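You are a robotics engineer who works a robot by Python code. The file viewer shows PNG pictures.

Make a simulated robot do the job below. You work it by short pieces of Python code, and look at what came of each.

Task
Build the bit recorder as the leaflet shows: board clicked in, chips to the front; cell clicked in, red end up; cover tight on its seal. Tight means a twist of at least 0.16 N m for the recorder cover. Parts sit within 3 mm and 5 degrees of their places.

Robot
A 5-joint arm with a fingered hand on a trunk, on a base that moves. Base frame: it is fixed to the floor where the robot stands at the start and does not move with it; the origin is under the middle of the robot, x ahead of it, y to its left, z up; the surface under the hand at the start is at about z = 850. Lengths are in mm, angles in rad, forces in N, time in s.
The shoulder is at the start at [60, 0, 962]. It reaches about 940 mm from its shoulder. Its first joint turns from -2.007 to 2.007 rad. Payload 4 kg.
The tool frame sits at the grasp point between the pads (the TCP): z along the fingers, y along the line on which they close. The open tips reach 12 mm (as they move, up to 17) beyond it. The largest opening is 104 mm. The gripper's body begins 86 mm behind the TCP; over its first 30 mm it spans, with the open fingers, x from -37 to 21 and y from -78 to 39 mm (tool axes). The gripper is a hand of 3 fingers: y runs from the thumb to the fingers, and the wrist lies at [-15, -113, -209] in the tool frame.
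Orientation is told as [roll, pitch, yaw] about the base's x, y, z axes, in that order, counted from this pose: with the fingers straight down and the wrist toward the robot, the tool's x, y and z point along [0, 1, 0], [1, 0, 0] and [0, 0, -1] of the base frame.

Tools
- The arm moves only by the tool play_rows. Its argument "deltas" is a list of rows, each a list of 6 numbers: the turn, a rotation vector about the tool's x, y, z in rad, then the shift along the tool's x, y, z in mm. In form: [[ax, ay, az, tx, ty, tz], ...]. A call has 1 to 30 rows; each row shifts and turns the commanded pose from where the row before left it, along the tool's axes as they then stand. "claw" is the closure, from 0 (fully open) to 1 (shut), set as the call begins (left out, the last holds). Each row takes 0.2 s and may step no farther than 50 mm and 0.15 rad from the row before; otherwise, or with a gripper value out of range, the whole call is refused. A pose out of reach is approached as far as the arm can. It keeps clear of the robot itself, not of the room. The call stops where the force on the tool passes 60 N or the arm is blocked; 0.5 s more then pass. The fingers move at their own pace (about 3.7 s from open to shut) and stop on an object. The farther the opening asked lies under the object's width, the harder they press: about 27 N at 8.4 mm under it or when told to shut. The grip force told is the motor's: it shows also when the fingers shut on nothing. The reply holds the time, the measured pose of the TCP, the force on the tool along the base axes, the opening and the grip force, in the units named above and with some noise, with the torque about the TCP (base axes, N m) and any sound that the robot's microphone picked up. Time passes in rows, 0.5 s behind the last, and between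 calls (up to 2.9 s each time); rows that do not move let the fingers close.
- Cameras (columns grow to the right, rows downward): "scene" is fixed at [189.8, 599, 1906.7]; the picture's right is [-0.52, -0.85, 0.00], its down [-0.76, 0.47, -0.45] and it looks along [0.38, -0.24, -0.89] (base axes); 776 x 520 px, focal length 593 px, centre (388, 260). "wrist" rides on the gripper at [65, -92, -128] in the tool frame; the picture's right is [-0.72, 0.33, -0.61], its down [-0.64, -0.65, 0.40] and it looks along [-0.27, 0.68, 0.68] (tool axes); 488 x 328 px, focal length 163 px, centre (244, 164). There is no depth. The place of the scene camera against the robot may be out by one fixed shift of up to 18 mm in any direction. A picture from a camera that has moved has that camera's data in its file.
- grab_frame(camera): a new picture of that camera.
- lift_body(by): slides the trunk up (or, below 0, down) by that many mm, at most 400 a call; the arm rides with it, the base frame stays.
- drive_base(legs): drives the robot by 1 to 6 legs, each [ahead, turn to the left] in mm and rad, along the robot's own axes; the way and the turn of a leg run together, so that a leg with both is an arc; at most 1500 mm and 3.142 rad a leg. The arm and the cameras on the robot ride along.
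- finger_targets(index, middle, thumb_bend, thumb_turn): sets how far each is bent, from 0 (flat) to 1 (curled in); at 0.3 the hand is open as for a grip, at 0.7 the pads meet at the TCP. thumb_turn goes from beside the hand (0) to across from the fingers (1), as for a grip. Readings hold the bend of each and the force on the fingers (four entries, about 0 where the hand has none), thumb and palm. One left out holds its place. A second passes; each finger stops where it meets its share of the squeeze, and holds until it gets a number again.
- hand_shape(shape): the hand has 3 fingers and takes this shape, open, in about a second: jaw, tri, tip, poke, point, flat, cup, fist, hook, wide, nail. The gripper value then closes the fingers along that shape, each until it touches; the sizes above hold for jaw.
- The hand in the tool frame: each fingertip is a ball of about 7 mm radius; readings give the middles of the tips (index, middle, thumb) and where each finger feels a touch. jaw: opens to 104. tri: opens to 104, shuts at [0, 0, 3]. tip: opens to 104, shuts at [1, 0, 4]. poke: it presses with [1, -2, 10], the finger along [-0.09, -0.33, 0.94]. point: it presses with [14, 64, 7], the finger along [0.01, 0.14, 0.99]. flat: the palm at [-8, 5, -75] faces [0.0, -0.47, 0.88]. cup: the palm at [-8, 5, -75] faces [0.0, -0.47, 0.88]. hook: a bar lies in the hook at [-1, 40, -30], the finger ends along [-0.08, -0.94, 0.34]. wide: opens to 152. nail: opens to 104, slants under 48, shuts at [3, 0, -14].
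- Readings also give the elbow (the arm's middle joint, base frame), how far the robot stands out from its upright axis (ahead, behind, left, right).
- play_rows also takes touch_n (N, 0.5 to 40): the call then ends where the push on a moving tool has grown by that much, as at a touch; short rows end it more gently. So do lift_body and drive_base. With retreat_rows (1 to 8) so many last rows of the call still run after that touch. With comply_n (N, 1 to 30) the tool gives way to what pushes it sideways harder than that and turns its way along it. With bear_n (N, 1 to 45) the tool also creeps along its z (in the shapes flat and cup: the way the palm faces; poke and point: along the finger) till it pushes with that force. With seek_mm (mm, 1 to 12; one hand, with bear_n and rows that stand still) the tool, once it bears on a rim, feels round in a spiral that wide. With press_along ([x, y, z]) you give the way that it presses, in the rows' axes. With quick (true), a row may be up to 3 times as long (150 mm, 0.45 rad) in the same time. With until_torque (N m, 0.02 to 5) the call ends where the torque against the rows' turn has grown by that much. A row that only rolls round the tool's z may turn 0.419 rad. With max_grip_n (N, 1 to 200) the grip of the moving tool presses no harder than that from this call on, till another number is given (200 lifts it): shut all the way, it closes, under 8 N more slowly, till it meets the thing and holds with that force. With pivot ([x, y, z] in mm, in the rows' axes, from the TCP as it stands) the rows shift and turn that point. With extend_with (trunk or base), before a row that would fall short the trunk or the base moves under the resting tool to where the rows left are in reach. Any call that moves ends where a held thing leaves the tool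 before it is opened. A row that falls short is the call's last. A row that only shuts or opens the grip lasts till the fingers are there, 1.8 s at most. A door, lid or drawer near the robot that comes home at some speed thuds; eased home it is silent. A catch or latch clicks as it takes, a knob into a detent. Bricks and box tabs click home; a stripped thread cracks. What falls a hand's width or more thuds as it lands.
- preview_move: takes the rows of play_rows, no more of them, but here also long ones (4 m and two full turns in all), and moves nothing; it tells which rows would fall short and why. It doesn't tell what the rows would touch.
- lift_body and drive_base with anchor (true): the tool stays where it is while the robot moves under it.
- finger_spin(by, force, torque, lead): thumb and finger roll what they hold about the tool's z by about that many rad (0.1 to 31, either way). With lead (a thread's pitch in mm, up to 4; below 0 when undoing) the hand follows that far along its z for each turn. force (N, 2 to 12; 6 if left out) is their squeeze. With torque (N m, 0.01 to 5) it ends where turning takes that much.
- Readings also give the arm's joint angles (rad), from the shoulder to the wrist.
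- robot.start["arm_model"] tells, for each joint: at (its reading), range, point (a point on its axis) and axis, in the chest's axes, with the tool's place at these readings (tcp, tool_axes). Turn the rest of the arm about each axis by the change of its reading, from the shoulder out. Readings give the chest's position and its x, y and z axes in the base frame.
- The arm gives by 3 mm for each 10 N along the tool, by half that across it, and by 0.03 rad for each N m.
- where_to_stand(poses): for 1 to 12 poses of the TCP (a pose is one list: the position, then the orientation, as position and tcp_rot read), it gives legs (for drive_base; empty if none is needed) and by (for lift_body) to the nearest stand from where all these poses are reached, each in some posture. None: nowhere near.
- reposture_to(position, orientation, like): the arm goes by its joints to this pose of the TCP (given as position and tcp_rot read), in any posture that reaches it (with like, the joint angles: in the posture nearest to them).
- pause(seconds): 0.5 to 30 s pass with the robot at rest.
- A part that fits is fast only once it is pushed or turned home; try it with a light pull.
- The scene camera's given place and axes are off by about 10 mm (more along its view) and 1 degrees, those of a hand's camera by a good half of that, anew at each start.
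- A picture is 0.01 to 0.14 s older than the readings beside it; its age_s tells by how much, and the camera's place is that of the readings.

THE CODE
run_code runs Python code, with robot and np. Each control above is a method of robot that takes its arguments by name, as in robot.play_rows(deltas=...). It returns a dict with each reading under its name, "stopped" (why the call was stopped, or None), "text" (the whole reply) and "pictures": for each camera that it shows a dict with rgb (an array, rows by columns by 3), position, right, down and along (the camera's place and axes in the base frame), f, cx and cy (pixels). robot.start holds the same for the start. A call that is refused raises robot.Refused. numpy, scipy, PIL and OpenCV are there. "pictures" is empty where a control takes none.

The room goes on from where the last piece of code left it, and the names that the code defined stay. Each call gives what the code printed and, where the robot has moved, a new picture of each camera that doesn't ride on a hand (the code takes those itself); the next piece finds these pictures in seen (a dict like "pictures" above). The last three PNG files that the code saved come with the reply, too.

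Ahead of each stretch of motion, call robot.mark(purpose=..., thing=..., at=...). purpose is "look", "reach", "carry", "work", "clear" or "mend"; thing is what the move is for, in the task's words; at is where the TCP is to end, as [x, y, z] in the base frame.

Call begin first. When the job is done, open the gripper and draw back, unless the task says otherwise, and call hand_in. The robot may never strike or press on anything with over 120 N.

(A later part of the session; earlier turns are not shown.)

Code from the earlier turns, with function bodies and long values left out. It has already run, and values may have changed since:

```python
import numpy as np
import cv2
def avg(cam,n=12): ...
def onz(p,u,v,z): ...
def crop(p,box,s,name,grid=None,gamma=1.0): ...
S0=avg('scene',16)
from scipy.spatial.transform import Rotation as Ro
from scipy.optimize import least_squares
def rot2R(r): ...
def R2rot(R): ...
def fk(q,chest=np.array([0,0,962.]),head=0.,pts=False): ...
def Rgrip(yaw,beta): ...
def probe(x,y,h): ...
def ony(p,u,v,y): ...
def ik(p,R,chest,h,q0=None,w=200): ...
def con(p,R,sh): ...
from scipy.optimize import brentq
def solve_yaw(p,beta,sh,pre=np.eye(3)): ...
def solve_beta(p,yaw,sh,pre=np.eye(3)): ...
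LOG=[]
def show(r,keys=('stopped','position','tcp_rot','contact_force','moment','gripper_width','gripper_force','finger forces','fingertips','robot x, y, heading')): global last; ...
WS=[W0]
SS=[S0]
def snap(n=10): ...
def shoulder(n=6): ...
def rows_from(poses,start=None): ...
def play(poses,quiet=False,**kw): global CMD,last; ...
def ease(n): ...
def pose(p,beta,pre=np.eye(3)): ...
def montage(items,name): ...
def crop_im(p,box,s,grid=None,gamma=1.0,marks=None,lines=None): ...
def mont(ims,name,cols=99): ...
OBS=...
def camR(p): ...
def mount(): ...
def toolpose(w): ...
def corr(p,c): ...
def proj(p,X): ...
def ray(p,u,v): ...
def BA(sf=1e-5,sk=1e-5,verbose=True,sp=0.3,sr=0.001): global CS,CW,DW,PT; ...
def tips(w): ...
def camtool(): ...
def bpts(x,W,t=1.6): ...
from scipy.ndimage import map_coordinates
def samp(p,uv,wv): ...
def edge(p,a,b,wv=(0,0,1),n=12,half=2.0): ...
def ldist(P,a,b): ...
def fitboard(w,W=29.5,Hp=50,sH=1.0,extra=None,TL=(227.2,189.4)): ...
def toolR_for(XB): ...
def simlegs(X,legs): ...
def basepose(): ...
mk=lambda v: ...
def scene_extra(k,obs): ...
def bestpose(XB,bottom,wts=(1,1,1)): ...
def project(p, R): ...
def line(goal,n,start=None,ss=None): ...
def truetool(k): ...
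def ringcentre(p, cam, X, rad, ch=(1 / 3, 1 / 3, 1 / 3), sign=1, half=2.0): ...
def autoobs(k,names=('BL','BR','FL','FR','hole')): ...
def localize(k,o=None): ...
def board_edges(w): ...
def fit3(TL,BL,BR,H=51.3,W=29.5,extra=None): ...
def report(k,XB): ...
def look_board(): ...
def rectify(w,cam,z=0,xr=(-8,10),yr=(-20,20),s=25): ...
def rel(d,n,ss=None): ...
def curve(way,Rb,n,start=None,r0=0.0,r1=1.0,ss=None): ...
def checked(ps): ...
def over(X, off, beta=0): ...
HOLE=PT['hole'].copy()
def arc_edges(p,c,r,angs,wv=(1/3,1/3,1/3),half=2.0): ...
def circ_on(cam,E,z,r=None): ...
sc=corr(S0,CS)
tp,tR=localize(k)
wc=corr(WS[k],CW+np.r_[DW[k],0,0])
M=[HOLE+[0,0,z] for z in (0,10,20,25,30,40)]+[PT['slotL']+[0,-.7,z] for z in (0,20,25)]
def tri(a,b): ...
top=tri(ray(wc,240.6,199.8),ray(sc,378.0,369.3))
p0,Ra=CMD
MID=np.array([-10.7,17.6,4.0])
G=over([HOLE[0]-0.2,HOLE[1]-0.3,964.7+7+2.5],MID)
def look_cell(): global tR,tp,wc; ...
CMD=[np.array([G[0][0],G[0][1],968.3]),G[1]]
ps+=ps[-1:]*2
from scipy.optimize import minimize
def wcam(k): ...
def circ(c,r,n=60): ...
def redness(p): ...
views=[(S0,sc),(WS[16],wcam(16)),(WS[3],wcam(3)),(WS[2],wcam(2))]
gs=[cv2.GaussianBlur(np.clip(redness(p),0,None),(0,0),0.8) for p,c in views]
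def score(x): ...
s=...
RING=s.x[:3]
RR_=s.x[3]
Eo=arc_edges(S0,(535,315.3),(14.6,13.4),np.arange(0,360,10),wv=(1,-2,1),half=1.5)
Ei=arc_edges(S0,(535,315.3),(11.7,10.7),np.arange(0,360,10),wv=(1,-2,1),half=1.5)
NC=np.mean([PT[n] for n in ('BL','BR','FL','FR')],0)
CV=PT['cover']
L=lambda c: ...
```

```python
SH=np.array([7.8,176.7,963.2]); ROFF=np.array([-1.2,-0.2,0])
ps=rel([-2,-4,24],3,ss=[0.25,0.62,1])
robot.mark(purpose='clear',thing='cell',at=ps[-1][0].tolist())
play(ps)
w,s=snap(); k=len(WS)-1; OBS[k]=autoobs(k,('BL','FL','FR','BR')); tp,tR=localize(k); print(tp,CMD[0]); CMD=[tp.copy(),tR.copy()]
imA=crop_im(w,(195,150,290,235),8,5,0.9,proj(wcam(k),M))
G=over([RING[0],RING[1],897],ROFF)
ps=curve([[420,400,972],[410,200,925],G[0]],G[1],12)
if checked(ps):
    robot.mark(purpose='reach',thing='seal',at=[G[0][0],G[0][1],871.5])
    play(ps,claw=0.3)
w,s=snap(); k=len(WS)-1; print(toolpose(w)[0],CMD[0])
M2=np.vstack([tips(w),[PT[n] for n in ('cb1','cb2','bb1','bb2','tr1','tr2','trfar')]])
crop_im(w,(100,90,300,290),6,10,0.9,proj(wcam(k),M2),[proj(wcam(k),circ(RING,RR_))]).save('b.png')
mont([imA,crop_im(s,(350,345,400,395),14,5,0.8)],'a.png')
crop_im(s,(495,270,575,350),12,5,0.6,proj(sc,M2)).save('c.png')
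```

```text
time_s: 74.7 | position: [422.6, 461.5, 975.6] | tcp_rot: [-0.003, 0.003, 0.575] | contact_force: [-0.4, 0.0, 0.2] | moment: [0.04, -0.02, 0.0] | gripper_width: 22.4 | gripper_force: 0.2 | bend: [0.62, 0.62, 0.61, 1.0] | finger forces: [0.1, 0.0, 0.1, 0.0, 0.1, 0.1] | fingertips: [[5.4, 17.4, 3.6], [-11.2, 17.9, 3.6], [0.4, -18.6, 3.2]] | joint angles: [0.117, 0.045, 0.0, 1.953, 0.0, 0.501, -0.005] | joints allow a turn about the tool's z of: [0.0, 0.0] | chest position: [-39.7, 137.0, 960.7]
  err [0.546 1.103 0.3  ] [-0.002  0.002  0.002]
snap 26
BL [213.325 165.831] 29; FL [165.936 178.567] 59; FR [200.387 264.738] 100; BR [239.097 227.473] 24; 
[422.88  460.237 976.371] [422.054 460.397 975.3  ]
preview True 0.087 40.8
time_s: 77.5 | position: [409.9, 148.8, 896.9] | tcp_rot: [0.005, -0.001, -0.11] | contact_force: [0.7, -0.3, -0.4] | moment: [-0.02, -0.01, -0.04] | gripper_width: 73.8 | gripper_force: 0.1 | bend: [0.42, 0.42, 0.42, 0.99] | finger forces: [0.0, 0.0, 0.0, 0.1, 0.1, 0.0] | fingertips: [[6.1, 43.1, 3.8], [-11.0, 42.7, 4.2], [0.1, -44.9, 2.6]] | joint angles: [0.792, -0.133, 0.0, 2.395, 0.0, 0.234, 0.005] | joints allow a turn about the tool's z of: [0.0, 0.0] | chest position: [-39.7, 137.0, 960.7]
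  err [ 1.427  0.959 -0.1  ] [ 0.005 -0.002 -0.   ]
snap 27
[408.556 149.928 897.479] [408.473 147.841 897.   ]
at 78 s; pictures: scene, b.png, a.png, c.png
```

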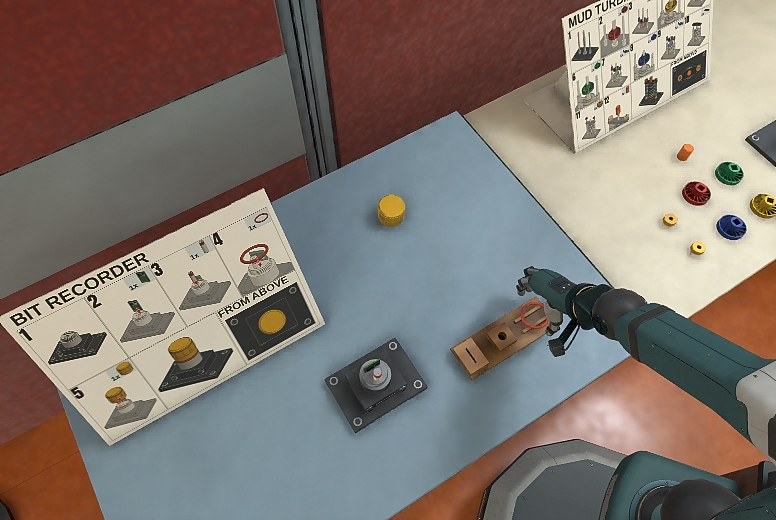

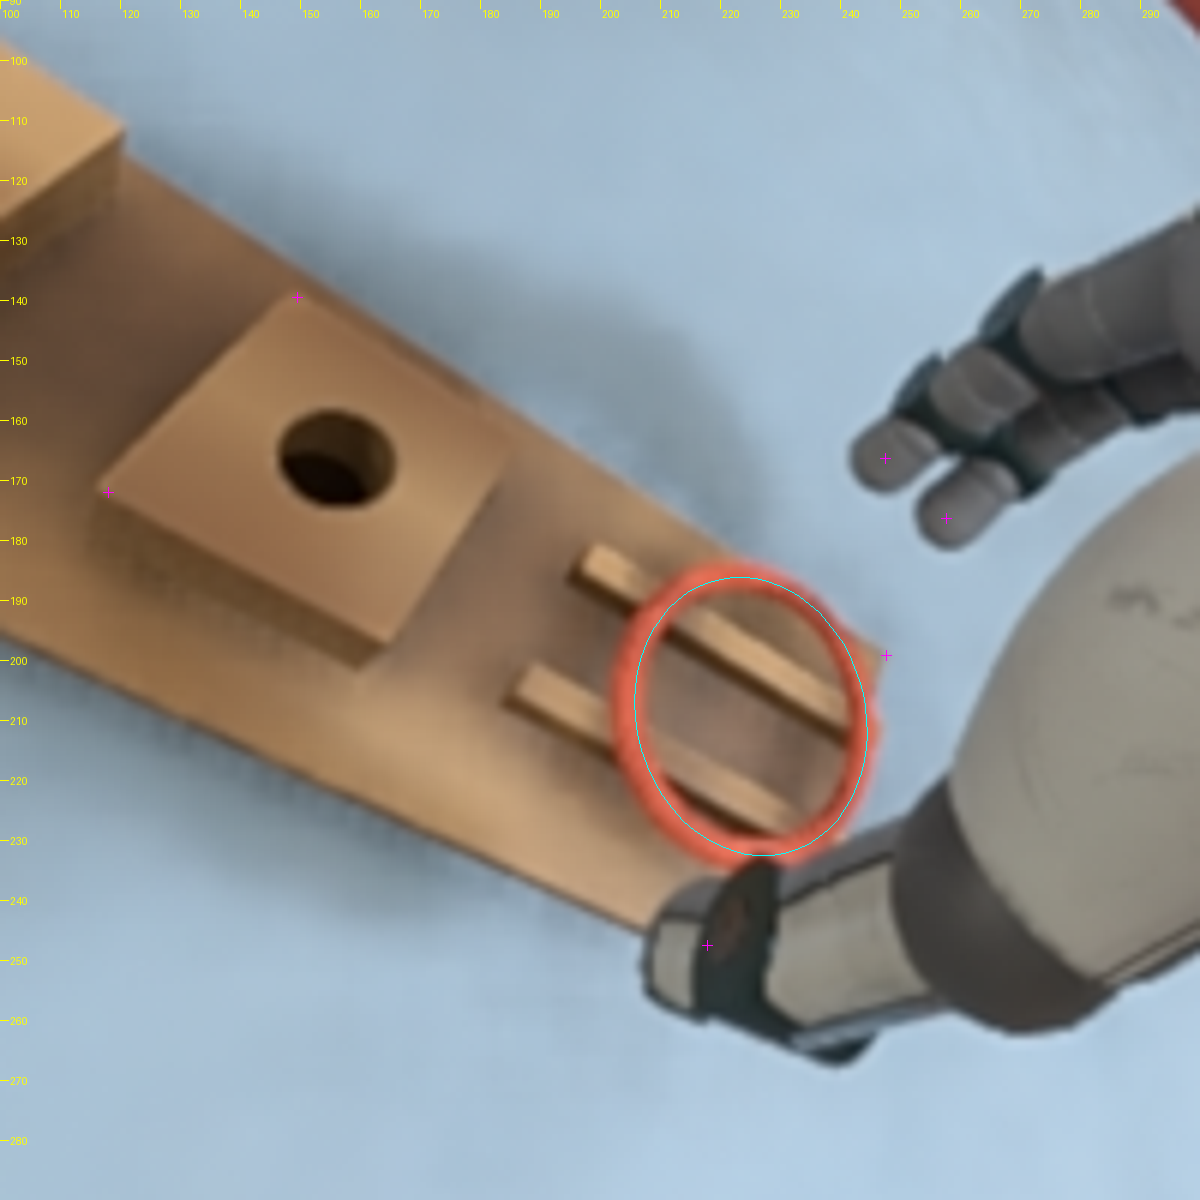

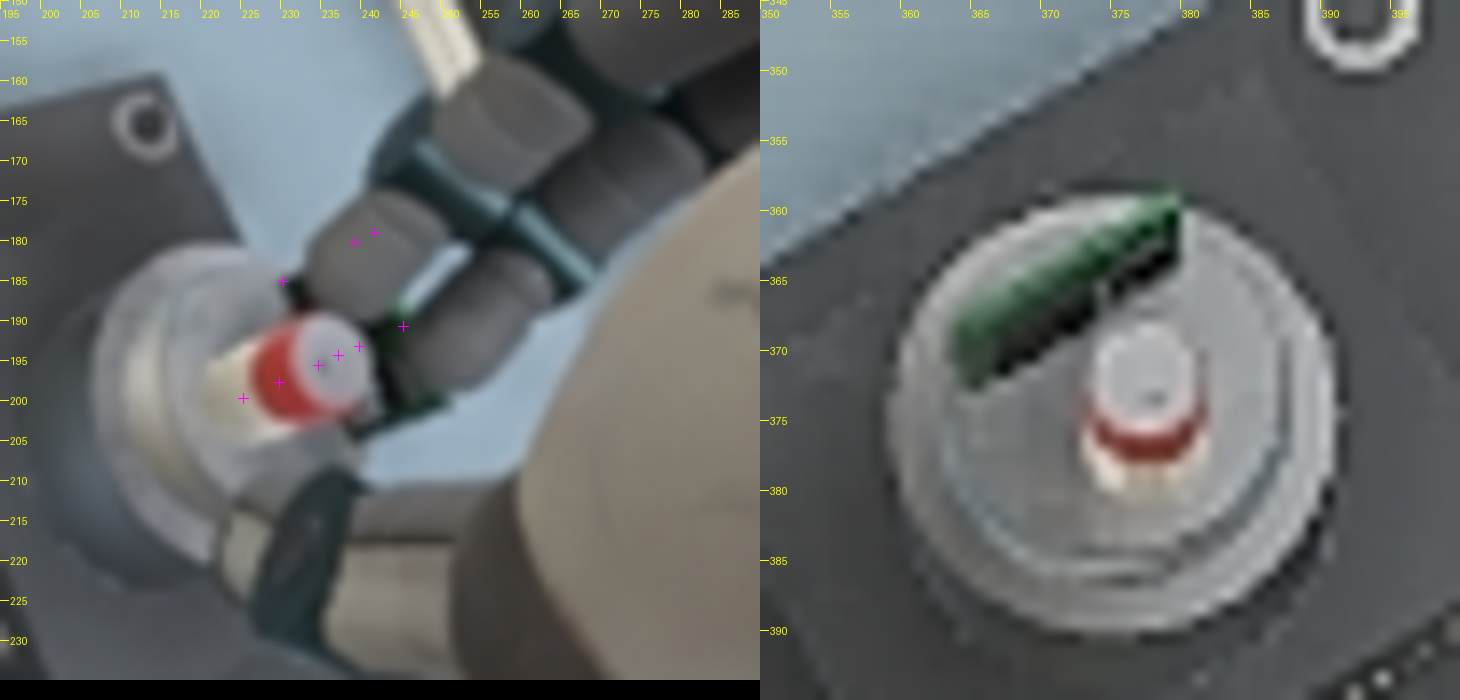

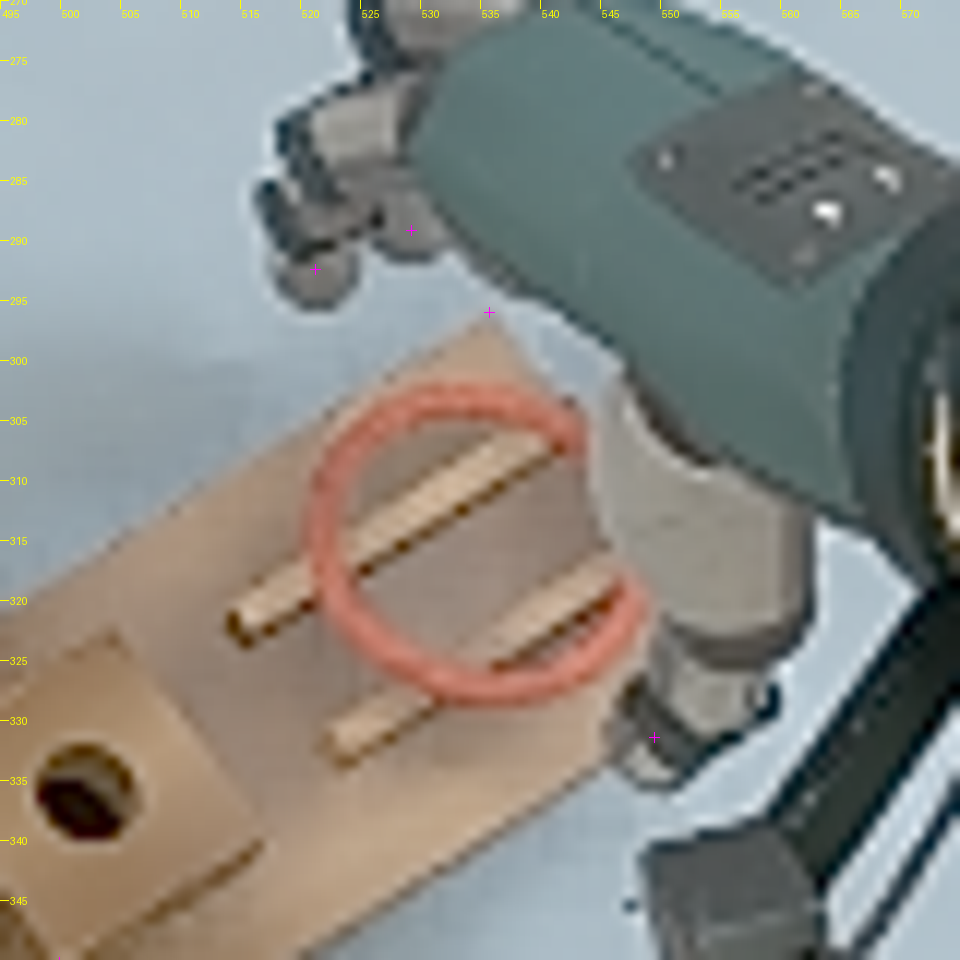

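```python
SH=np.mean([np.array(l['chest position'])+60*np.array(l['chest axes'][0]) for l in LOG[-2:]],0); print(SH)
k=27; OBS[k]=dict(cb2=(116.0,170.8),cb1=(148.5,138.5),trfar=(247.8,199.5)); tp,tR=localize(k); print(tp,R2rot(tR))
def fitring(views,x0,wts=None,R=np.eye(3)):
    gs=[cv2.GaussianBlur(np.clip(redness(p),0,60),(0,0),1.0) for p,c in views]
    def score(x):
        t=0
        for g,(p,c) in zip(gs,views):
            uv=proj(c,circ(x[:3],RR_,120)); t+=map_coordinates(g,[uv[:,1]-.5,uv[:,0]-.5],order=1).mean()
        return -t
    return minimize(score,x0,method='Nelder-Mead',options=dict(initial_simplex=np.array(x0)+np.vstack([np.zeros(3),np.eye(3)]),xatol=.02)).x
RING=fitring([(S0,sc),(WS[k],wcam(k))],RING); print(RING)
CMD=[(tp+np.array(last['position']))/2,tR.copy()]
if 866<RING[2]<872:
    G=over([RING[0],RING[1],RING[2]+2.2],ROFF)
    robot.mark(purpose='reach',thing='seal',at=G[0].tolist())
    play(line(G,4),claw=0.4)
    w,s=snap(); k=len(WS)-1; tp,tR=toolpose(w); print(tp); rr=fitring([(S0,sc),(WS[k],wcam(k))],RING); print(rr,tR.T@(rr-tp))
    crop_im(w,(195,155,290,265),10,5,0.9).save('b.png')
    crop_im(s,(505,280,565,340),14,5,0.6).save('c.png')
```

```text
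[  6.662 175.088 960.703]
[409.423 148.885 895.919] [ 0.002 -0.001 -0.107]
[408.351 146.759 868.762]
time_s: 78.6 | position: [406.9, 148.8, 870.8] | tcp_rot: [0.003, -0.001, -0.108] | contact_force: [-0.7, 0.0, -0.8] | moment: [-0.03, 0.01, 0.0] | gripper_width: 61.8 | gripper_force: 0.1 | bend: [0.46, 0.46, 0.46, 1.0] | finger forces: [0.1, 0.0, 0.1, 0.0, 0.0, 0.1] | fingertips: [[5.9, 37.5, 5.0], [-10.8, 37.8, 3.5], [-0.2, -37.9, 3.4]] | joint angles: [0.796, -0.082, 0.0, 2.433, 0.0, 0.145, 0.002] | joints allow a turn about the tool's z of: [0.0, 0.0] | chest position: [-39.6, 137.0, 960.7]
  err [-1.776  0.868 -0.162] [ 0.003 -0.001 -0.003]
snap 28
[406.625 147.972 870.773]
[408.836 146.341 867.244] [-1.381  2.372  3.53 ]
at 79 s; pictures: scene, b.png, c.png
```

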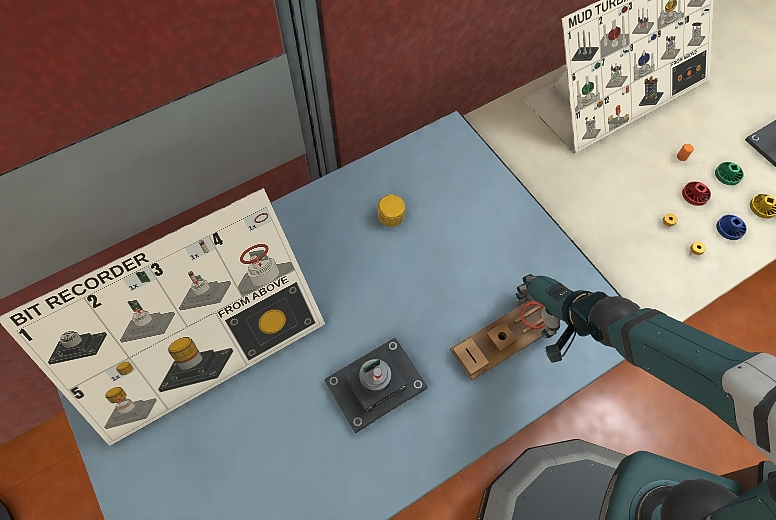

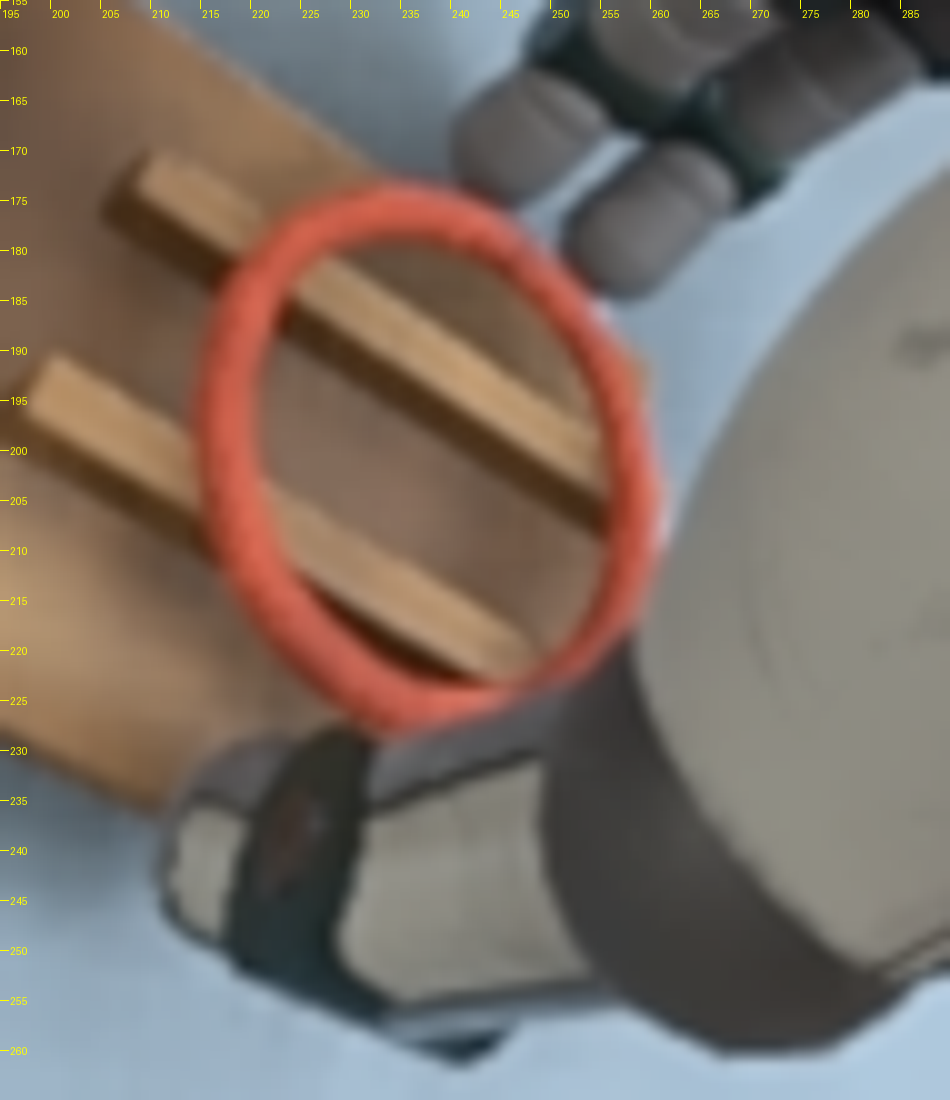

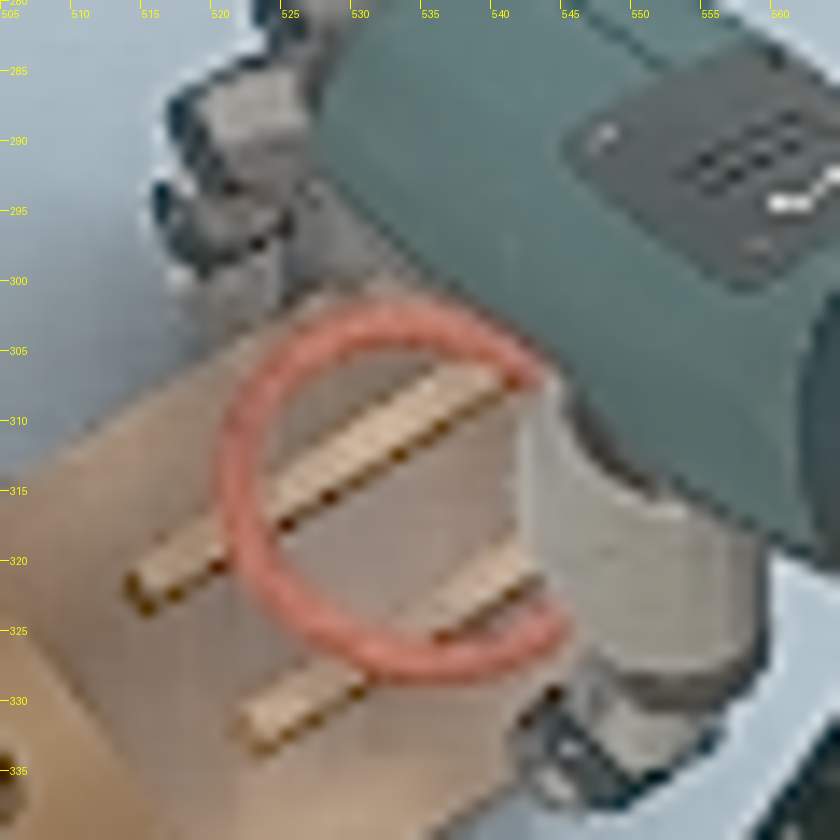

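```python
ps=rel([1.9,-0.2,-1.0],1)*7
robot.mark(purpose='reach',thing='seal',at=ps[-1][0].tolist())
play(ps,claw=1.0,max_grip_n=9)
w,s=snap(); k=len(WS)-1; tp,tR=toolpose(w); print(tp)
crop_im(w,(195,155,290,265),10,5,0.9).save('b.png')
crop_im(s,(505,280,565,340),14,5,0.6).save('c.png')
```

```text
time_s: 80.1 | position: [408.5, 148.8, 869.8] | tcp_rot: [0.003, -0.001, -0.108] | contact_force: [-0.1, -0.3, 0.1] | mean force: [0.04, 0.0, 0.21] | moment: [0.0, -0.01, -0.01] | gripper_width: 45.6 | gripper_force: 8.7 | bend: [0.54, 0.53, 0.52, 1.0] | finger forces: [4.6, 3.2, 0.0, 0.0, 8.7, 0.1] | fingertips: [[6.7, 27.5, 4.0], [-11.5, 29.1, 4.5], [0.2, -32.5, 2.5]] | touch: [[4.7, 25.2, 1.4], [-11.1, 23.3, 1.4], [-0.5, -27.2, 2.8]] | joint angles: [0.794, -0.077, 0.0, 2.431, 0.0, 0.141, 0.003] | joints allow a turn about the tool's z of: [0.0, 0.0] | chest position: [-39.6, 137.0, 960.7]
  err [-2.076  1.068 -0.162] [ 0.003 -0.001 -0.003]
snap 29
[407.93  149.11  869.657]
at 80 s; pictures: scene, b.png, c.png
```

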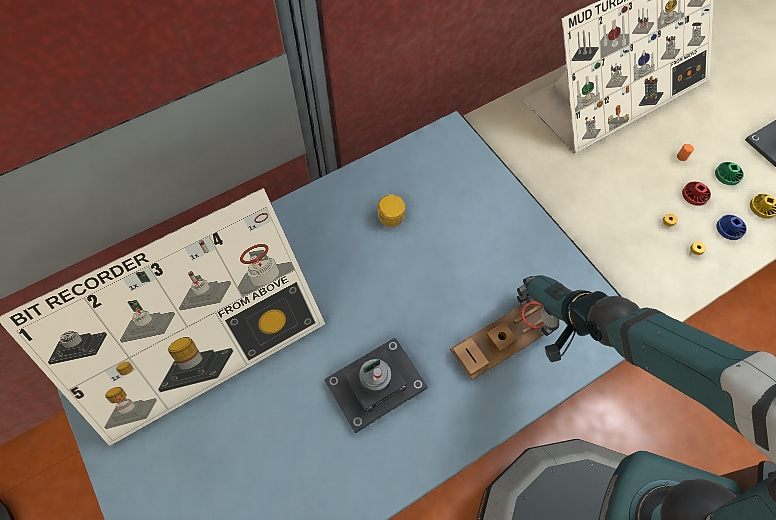

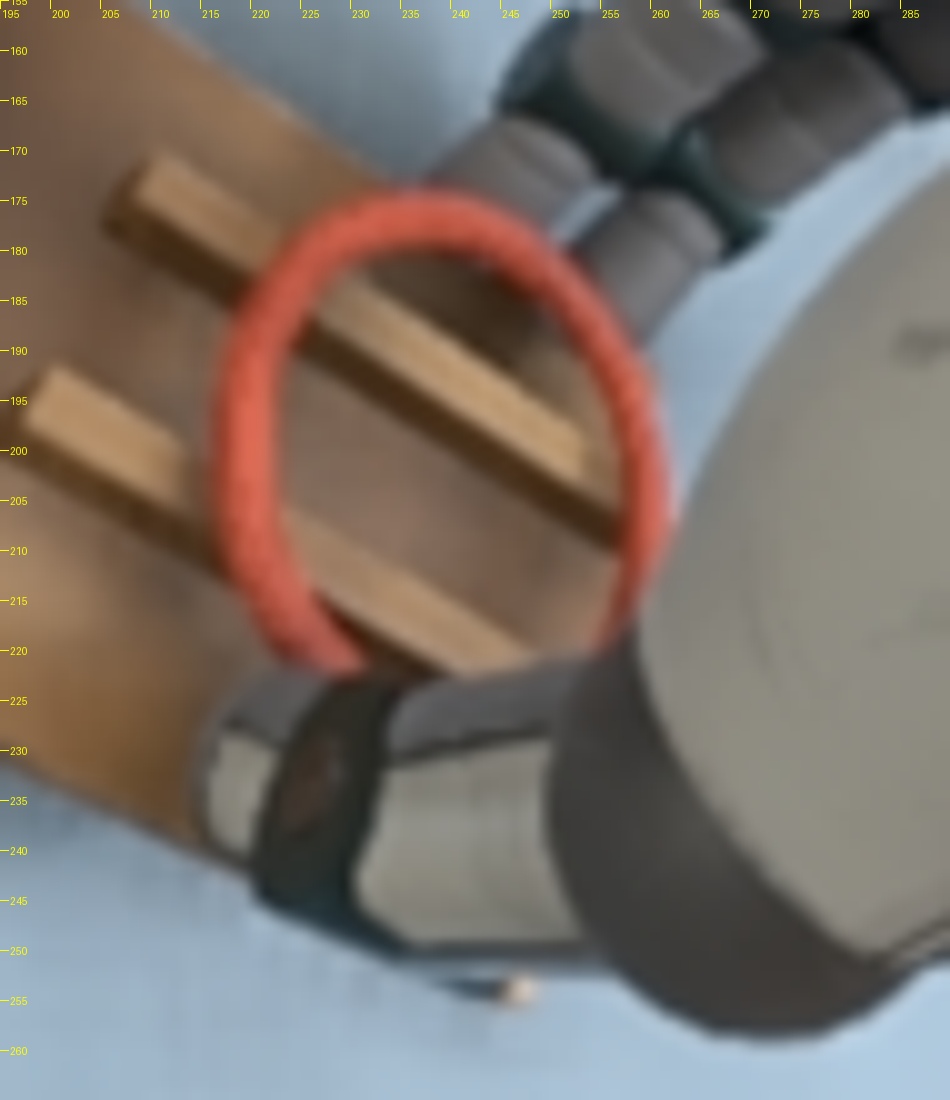

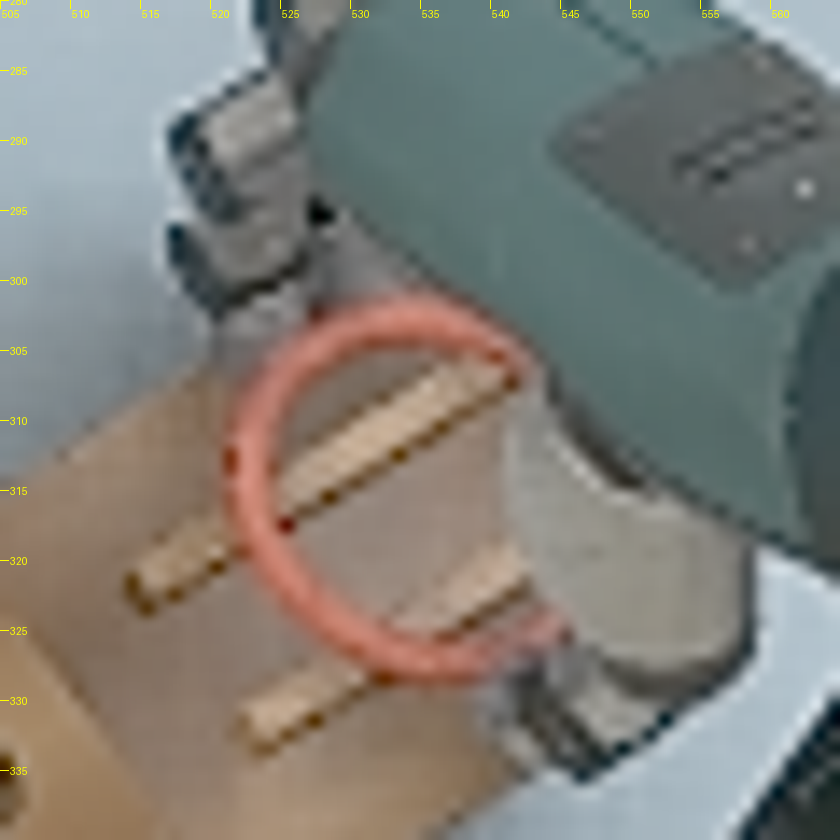

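```python
CMD=[np.array([408.3,148.6,869.8]),Ro.from_matrix([tR,rot2R(last['tcp_rot'])]).mean().as_matrix()]
ROFF=np.array([-2,-1.3,0]); G=over([NC[0],NC[1],960],ROFF); p0,Ra=CMD
ps=curve([p0+[0,0,14],[410,175,915],[425,340,965],[445,440,970],G[0]],G[1],16)
if checked(ps):
    robot.mark(purpose='carry',thing='seal',at=[G[0][0],G[0][1],915])
    play(ps)
def look_neck():
    global tp,tR,k
    w,s=snap(); k=len(WS)-1; OBS[k]=autoobs(k,('BL','FL','FR','BR')); tp,tR=localize(k); print('true',tp,R2rot(tR),'cmd',CMD[0])
    M=[PT[n] for n in ('BL','FL','BR','FR')]
    crop_im(w,(140,140,290,300),7,10,0.9,proj(wcam(k),M)).save('a.png')
    crop_im(s,(350,340,405,395),18,5,0.8).save('c.png')
look_neck()
```

```text
preview True 0.067 35.4
time_s: 83.8 | position: [453.5, 468.3, 959.9] | tcp_rot: [0.0, 0.0, 0.552] | contact_force: [0.3, 0.1, -1.0] | moment: [-0.02, 0.01, 0.01] | gripper_width: 45.5 | gripper_force: 9.3 | bend: [0.54, 0.53, 0.52, 1.0] | finger forces: [4.5, 3.2, 0.1, 0.0, 8.7, 0.0] | fingertips: [[6.7, 27.5, 4.0], [-11.5, 29.1, 4.5], [0.2, -32.5, 2.5]] | touch: [[4.5, 23.7, 1.2], [-10.8, 23.5, 1.9], [-1.1, -27.0, 2.1]] | joint angles: [0.138, 0.143, 0.0, 1.887, 0.0, 0.466, 0.0] | joints allow a turn about the tool's z of: [0.0, 0.0] | chest position: [-39.7, 137.0, 960.7]
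  err [ 0.599  0.684 -0.1  ] [0. 0. 0.]
snap 30
BL [203.837 170.105] 47; FL [145.552 187.918] 67; FR [187.563 290.254] 123; BR [234.739 242.327] 28; 
true [452.268 467.181 963.113] [-0.007 -0.001  0.546] cmd [452.901 467.616 960.   ]
at 84 s; pictures: scene, a.png, c.png
```

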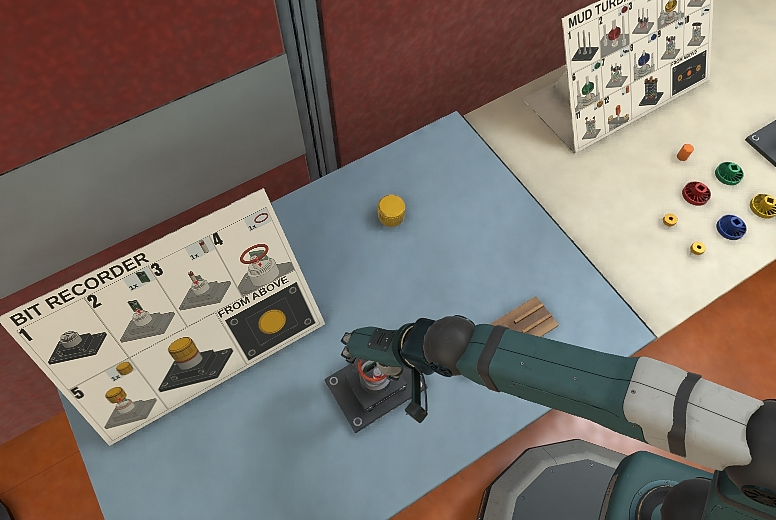

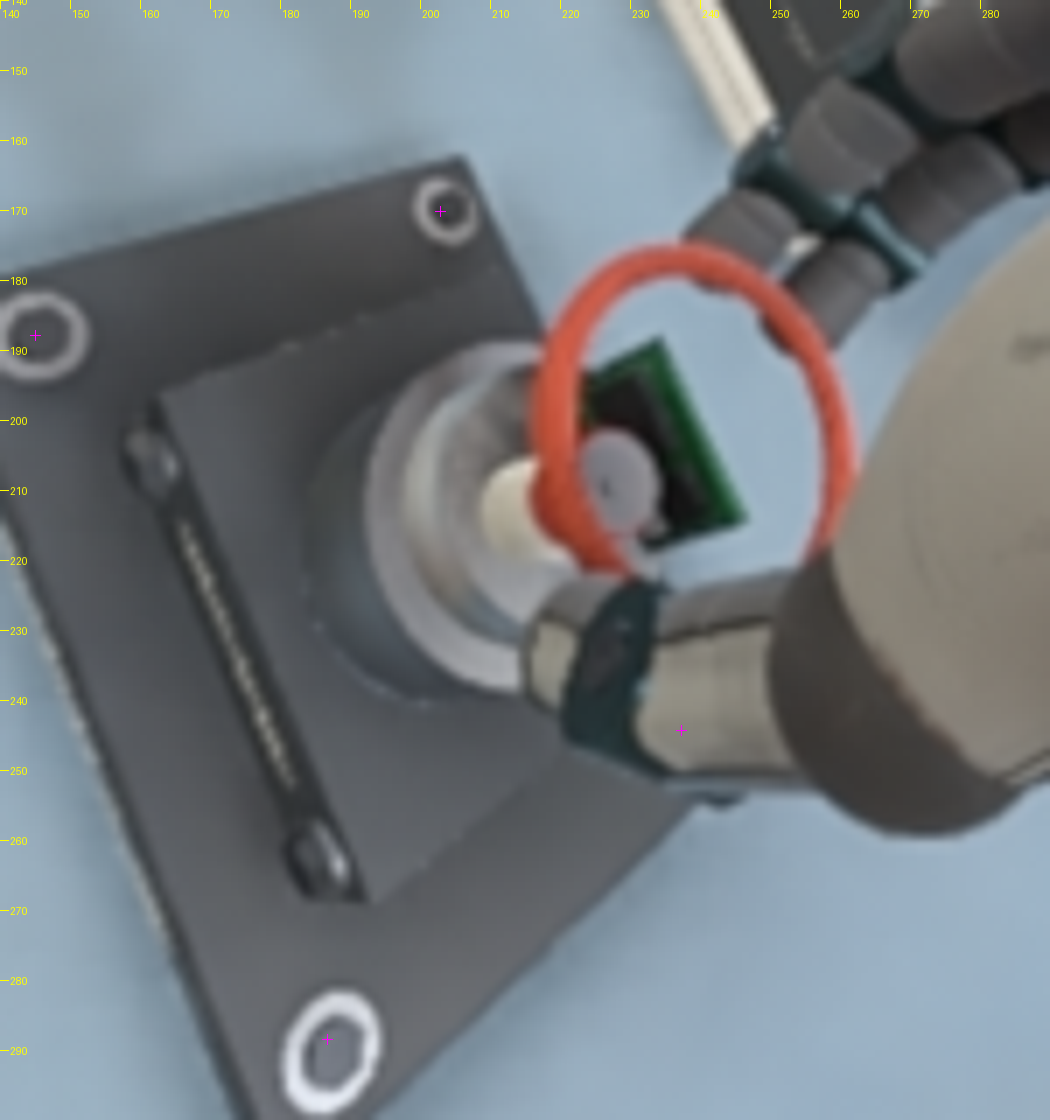

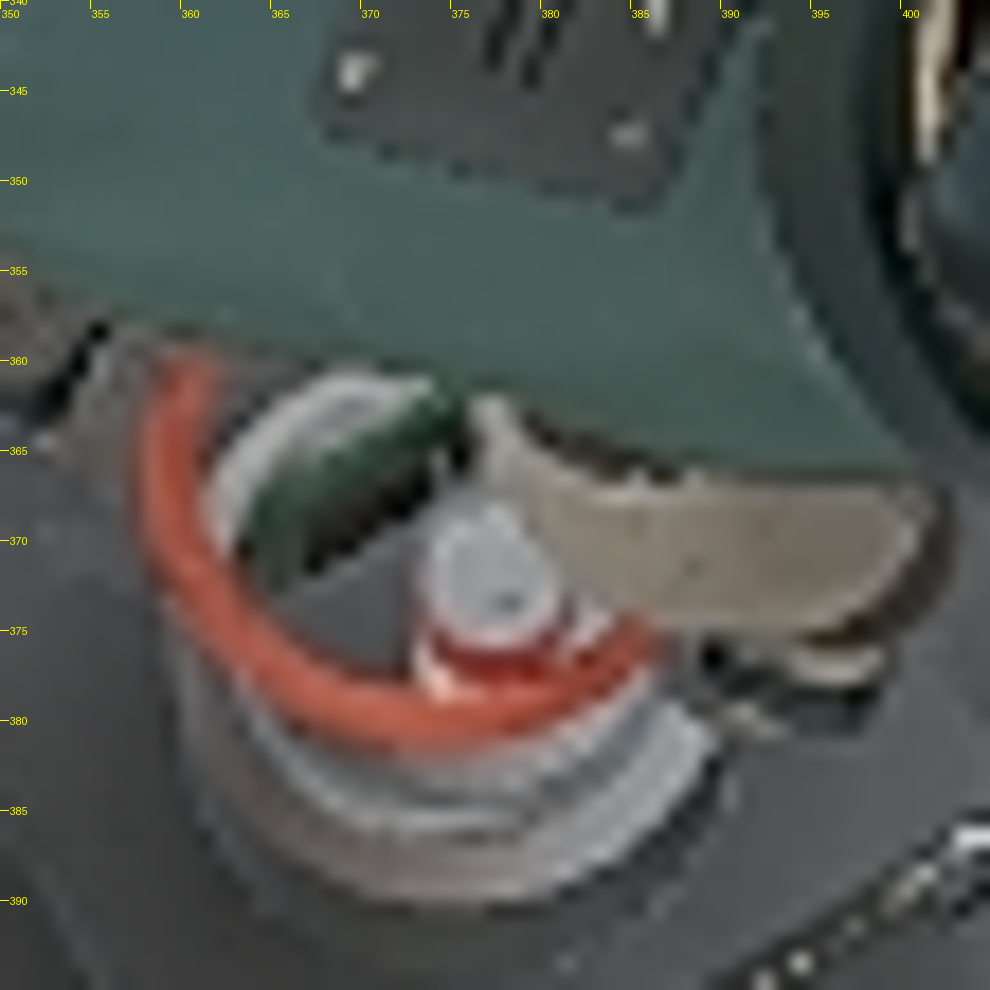

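```python
OBS[k].pop('BR'); tp,tR=localize(k); print(tp,R2rot(tR))
def ringline(p,cam,c,Rr,minq=25):
    th=np.radians(np.arange(0,360,6)); U=np.c_[np.cos(th),np.sin(th),0*th]@Rr.T; rs=np.linspace(-5,5,41); g=redness(p); out=[]
    for u in U:
        uv=proj(cam,c+(RR_+rs)[:,None]*u); v=map_coordinates(g,[uv[:,1]-.5,uv[:,0]-.5],order=1)
        if v.max()<50 or v[0]>20 or v[-1]>20: continue
        wv=np.clip(v,15,45)-15
        out.append((uv*wv[:,None]).sum(0)/wv.sum())
    return np.array(out)
def ringpose(k,c0):
    cams=[(WS[k],wcam(k),1.),(SS[k],sc,.7)]; x=np.r_[c0,0,0]
    for it in range(3):
        Rr=Ro.from_rotvec([x[3],x[4],0]).as_matrix(); E=[ringline(p,c,x[:3],Rr) for p,c,_ in cams]
        def f(x):
            n=Ro.from_rotvec([x[3],x[4],0]).apply([0,0,1]); res=[x[3]/.1,x[4]/.1]
            for (p,c,wt),e in zip(cams,E):
                for uv in e:
                    o,d=ray(c,*uv); P=o+d*((x[:3]-o)@n)/(d@n); res.append(wt*(np.linalg.norm(P-x[:3])-RR_)/.25)
            return res
        s=least_squares(f,x,loss='soft_l1'); x=s.x
    print('ring',x[:3]-[NC[0],NC[1],0],np.degrees(x[3:]),[len(e) for e in E],np.sqrt(np.diag(np.linalg.inv(s.jac.T@s.jac)))); return x
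x=ringpose(k,tp+tR@ROFF); print(tR.T@(x[:3]-tp))
En=arc_edges(S0,(375.1,374.6),(16,15.8),np.arange(0,360,10),half=1.5); print('shoulder in scene',circ_on(sc,En,910),NC)
```

```text
[453.283 467.725 959.706] [-0.    -0.     0.551]
ring [  1.144   0.208 958.689] [ 3.631 -1.842] [37, 18] [0.285 0.062 0.374 0.008 0.007]
[-2.315 -0.596  1.017]
shoulder in scene (array([453.539, 464.865,  27.254]), np.float64(0.20643117282919954)) [452.842 465.232 863.335]
at 84 s; pictures: none, as the robot has not moved
```

```python
def circle_edges(p,cam,c,r,angs,half=2.0,wv=(1/3,1/3,1/3),sign=-1,minc=15):
    out=[]; ts=np.linspace(-half,half,41)
    for a in np.radians(angs):
        u=np.array([np.cos(a),np.sin(a),0]); uv=proj(cam,np.array(c)+(r+ts)[:,None]*u); v=samp(p,uv,wv)
        if sign*(v[-1]-v[0])<minc: continue
        g=sign*np.gradient(v); g=np.clip(g-.5*g.max(),0,None); out.append(g@uv/g.sum())
    return np.array(out)
vs=[(WS[i],wcam(i)) for i in (6,7,8,19)]+[(S0,sc)]
angs=[range(0,360,8),range(0,360,8),range(90,270,8),range(70,270,8),range(0,360,8)]
E=[circle_edges(p,c,[NC[0],NC[1],910.5],27.1,a) for (p,c),a in zip(vs,angs)]
s=least_squares(lambda x:np.concatenate([[np.linalg.norm(onz(c,*uv,x[2])[:2]-x[:2])-x[3] for uv in e] for (p,c),e in zip(vs,E)]),[NC[0],NC[1],910,27],loss='soft_l1',f_scale=.3); print('shoulder',s.x,np.std(s.fun))
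NK=s.x[:3].copy()
def over2(X,off,Rbody):
    # turn Rbody about the vertical so that the pose is reachable, tool point off at X
    def mkp(y):
        R=Ro.from_euler('z',y).as_matrix()@Rbody; return np.array(X,float)-R@off,R
    return mkp(brentq(lambda y:con(*mkp(y),SH),-0.9,0.9))
ROFF=tR.T@(x[:3]-tp); Rlev=Ro.from_rotvec([-x[3],-x[4],0]).as_matrix()@tR
CMD=[tp.copy(),tR.copy()]
if np.linalg.norm(NK[:2]-NC[:2])<1:
    G=over2([NK[0],NK[1],930.5],ROFF,Rlev); G1=over2([NK[0],NK[1],952],ROFF,Rlev)
    ps=line(G1,2,ss=[.4,1])+line(G,3,start=G1,ss=[.45,.82,1])
    robot.mark(purpose='carry',thing='seal',at=[G[0][0],G[0][1],915])
    play(ps)
    def look_neck(names=('BL','FL','FR')):
        global tp,tR,k
        w,s=snap(); k=len(WS)-1; OBS[k]=autoobs(k,names); tp,tR=localize(k); print('true',tp,R2rot(tR),'cmd',CMD[0])
        M=[PT[n] for n in ('BL','FL','BR','FR')]
        crop_im(w,(140,140,290,310),7,10,0.9,proj(wcam(k),M)).save('a.png')
        crop_im(s,(350,340,405,395),18,5,0.8).save('c.png')
    look_neck(); x=ringpose(k,tp+tR@ROFF); print(tp+tR@ROFF-NK)
```

```text
shoulder [452.918 465.219 911.817  27.236] 0.1985597354611555
time_s: 85.2 | position: [452.9, 467.0, 931.5] | tcp_rot: [-0.038, 0.066, 0.611] | contact_force: [-0.1, -1.0, 0.0] | moment: [0.0, -0.03, 0.01] | gripper_width: 45.5 | gripper_force: 9.3 | bend: [0.54, 0.53, 0.52, 1.0] | finger forces: [4.5, 3.2, 0.0, 0.1, 8.7, 0.1] | fingertips: [[6.7, 27.5, 4.0], [-11.5, 29.1, 4.5], [0.2, -32.5, 2.5]] | touch: [[3.8, 24.4, 0.9], [-10.6, 24.6, 2.1], [-1.3, -26.7, 2.9]] | joint angles: [0.134, 0.201, 0.0, 1.876, 0.0, 0.482, -0.07] | joints allow a turn about the tool's z of: [0.0, 0.0] | chest position: [-39.6, 137.1, 960.7]
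  err [ 0.798 -0.519  0.108] [-0.003  0.004 -0.   ]
snap 31
BL [217.678 158.331] 37; FL [156.098 170.28 ] 67; FR [192.966 284.905] 123; 
true [452.217 466.434 931.048] [-0.039  0.064  0.611] cmd [452.102 467.519 931.392]
ring [ -0.156  -0.992 930.99 ] [-0.529  0.205] [25, 17] [0.268 0.089 0.635 0.025 0.022]
[ 0.112 -1.088 18.345]
at 85 s; pictures: scene, a.png, c.png
```

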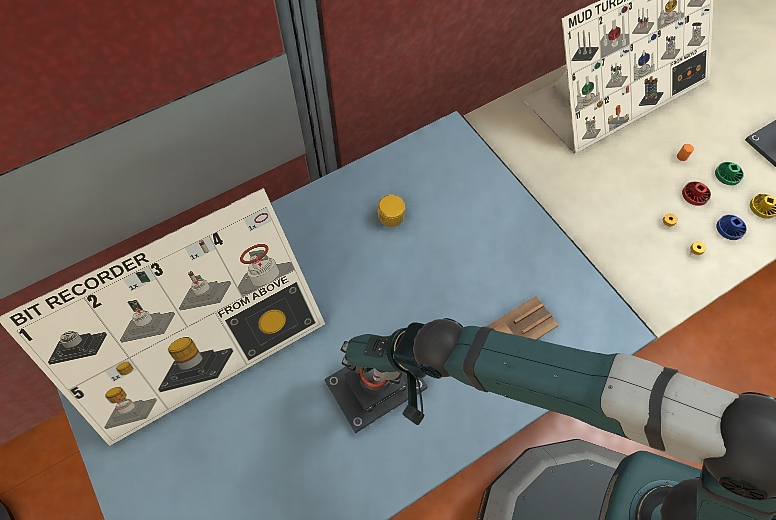

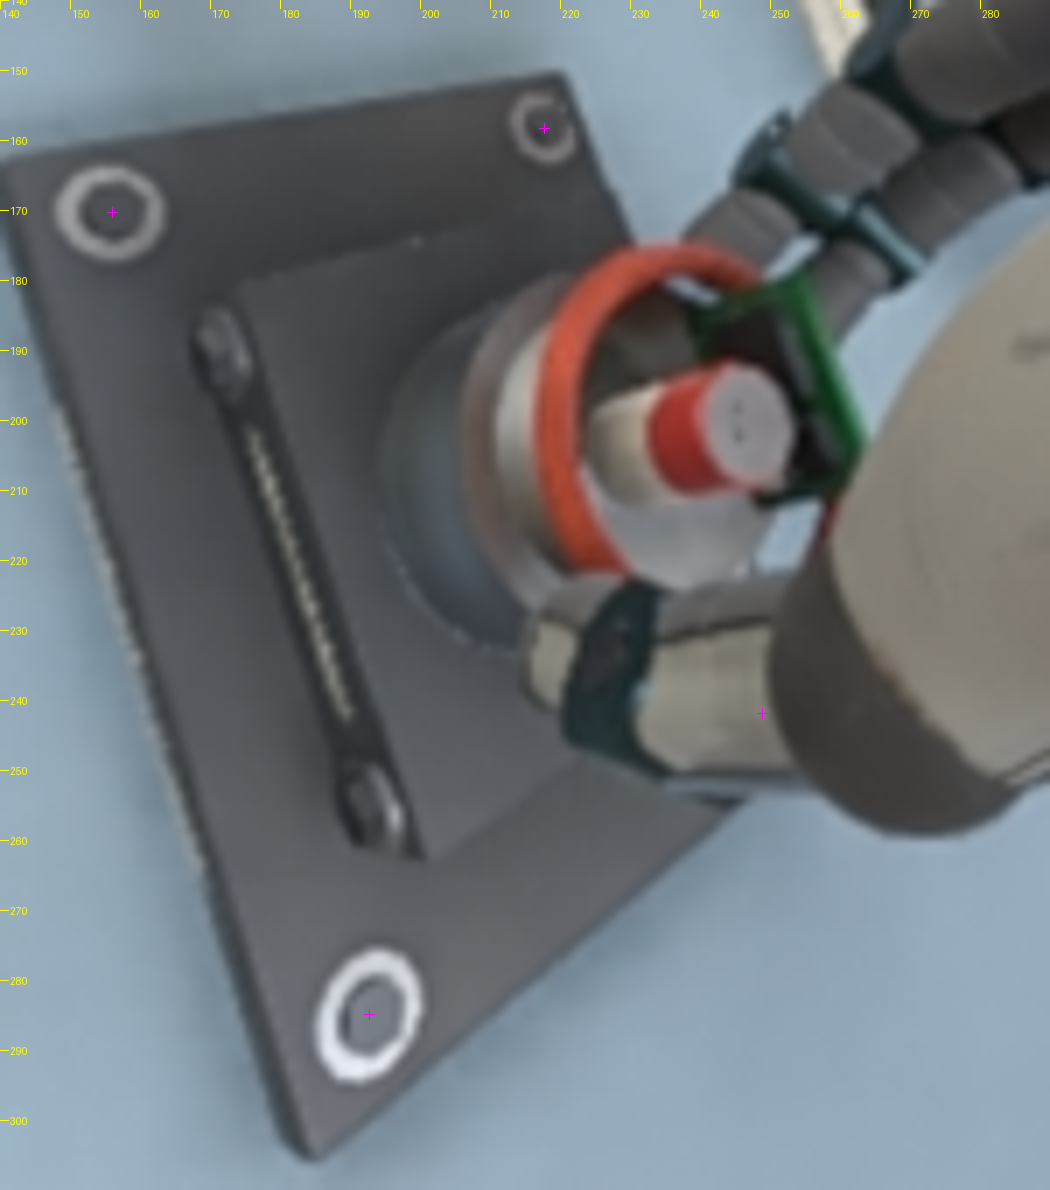

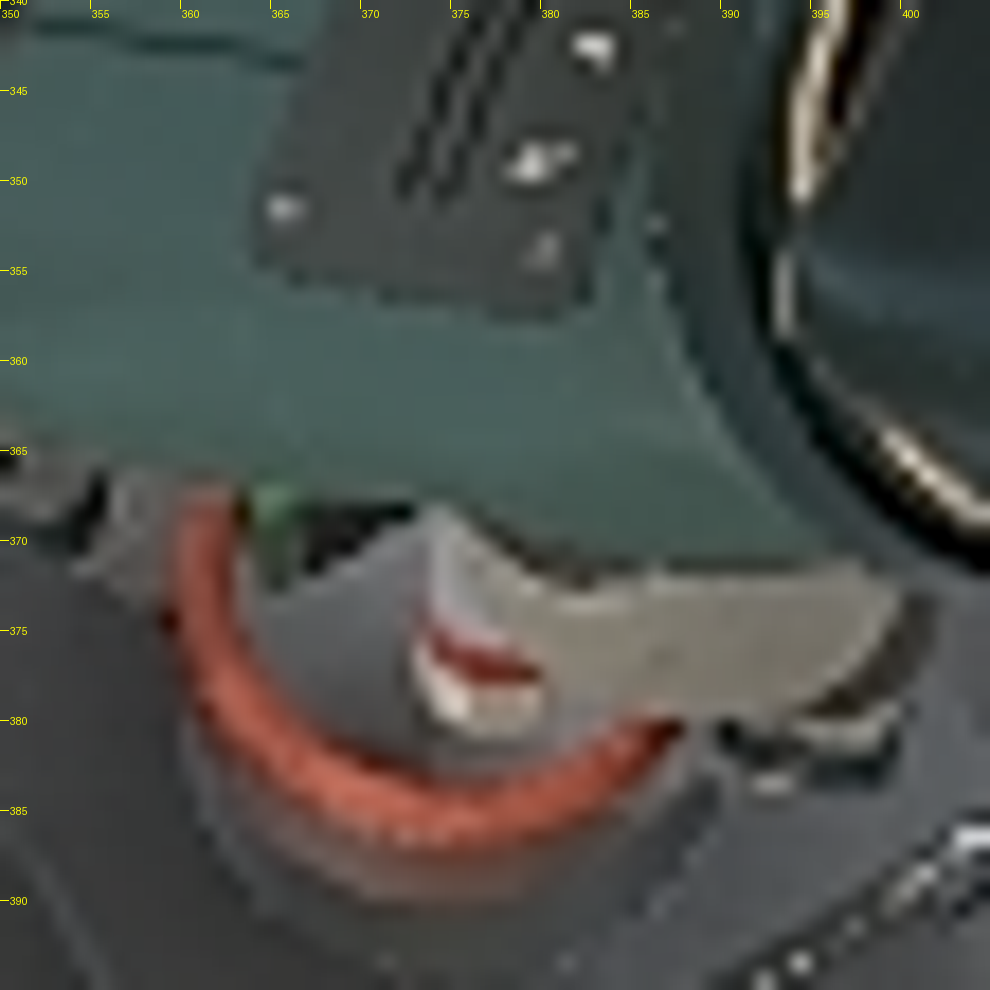

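```python
p0,Ra=CMD; d=np.array([-0.2,1.4,0])
ps=[project(p0+d+[0,0,-z],Ra) for z in (1.2,2.4,3.4,4.3,5.2,6.1,7.1,8.3,9.8,11.3,12.6,13.7,14.5,15.2)]
robot.mark(purpose='carry',thing='seal',at=ps[-1][0].tolist())
play(ps,touch_n=2.5)
look_neck(); x=ringpose(k,tp+tR@ROFF); print(tp+tR@ROFF-NK)
```

```text
time_s: 88.2 | position: [452.9, 469.4, 921.2] | tcp_rot: [-0.038, 0.06, 0.611] | contact_force: [0.6, 0.8, 1.2] | moment: [0.07, -0.05, 0.01] | gripper_width: 45.3 | gripper_force: 8.9 | bend: [0.54, 0.53, 0.53, 1.0] | finger forces: [5.6, 3.1, 0.0, 0.0, 8.3, 0.0] | fingertips: [[6.7, 27.5, 4.0], [-11.5, 29.1, 4.5], [0.0, -32.6, 3.6]] | touch: [[4.7, 24.5, 3.6], [-10.2, 24.4, 1.9], [-1.3, -27.0, 3.3]] | joint angles: [0.131, 0.216, 0.0, 1.888, 0.0, 0.452, -0.068] | joints allow a turn about the tool's z of: [0.0, 0.0] | chest position: [-39.7, 137.0, 960.7] | stopped in row 12: the force on the tool changed by as much as was asked; the commanded pose now lies on the row's line, as far along as the tool got
  err [0.998 0.481 5.008] [-0.001 -0.001 -0.001]
snap 32
BL [221.739 157.127] 30; FL [158.733 169.403] 72; FR [197.802 289.733] 124; 
true [452.658 468.569 920.389] [-0.038  0.063  0.61 ] cmd [452.9 469.4 921.2]
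ring [ -0.711   1.123 923.273] [-3.333  0.735] [14, 17] [0.414 0.088 0.805 0.028 0.022]
[0.552 1.049 7.682]
at 88 s; pictures: scene, a.png, c.png
```

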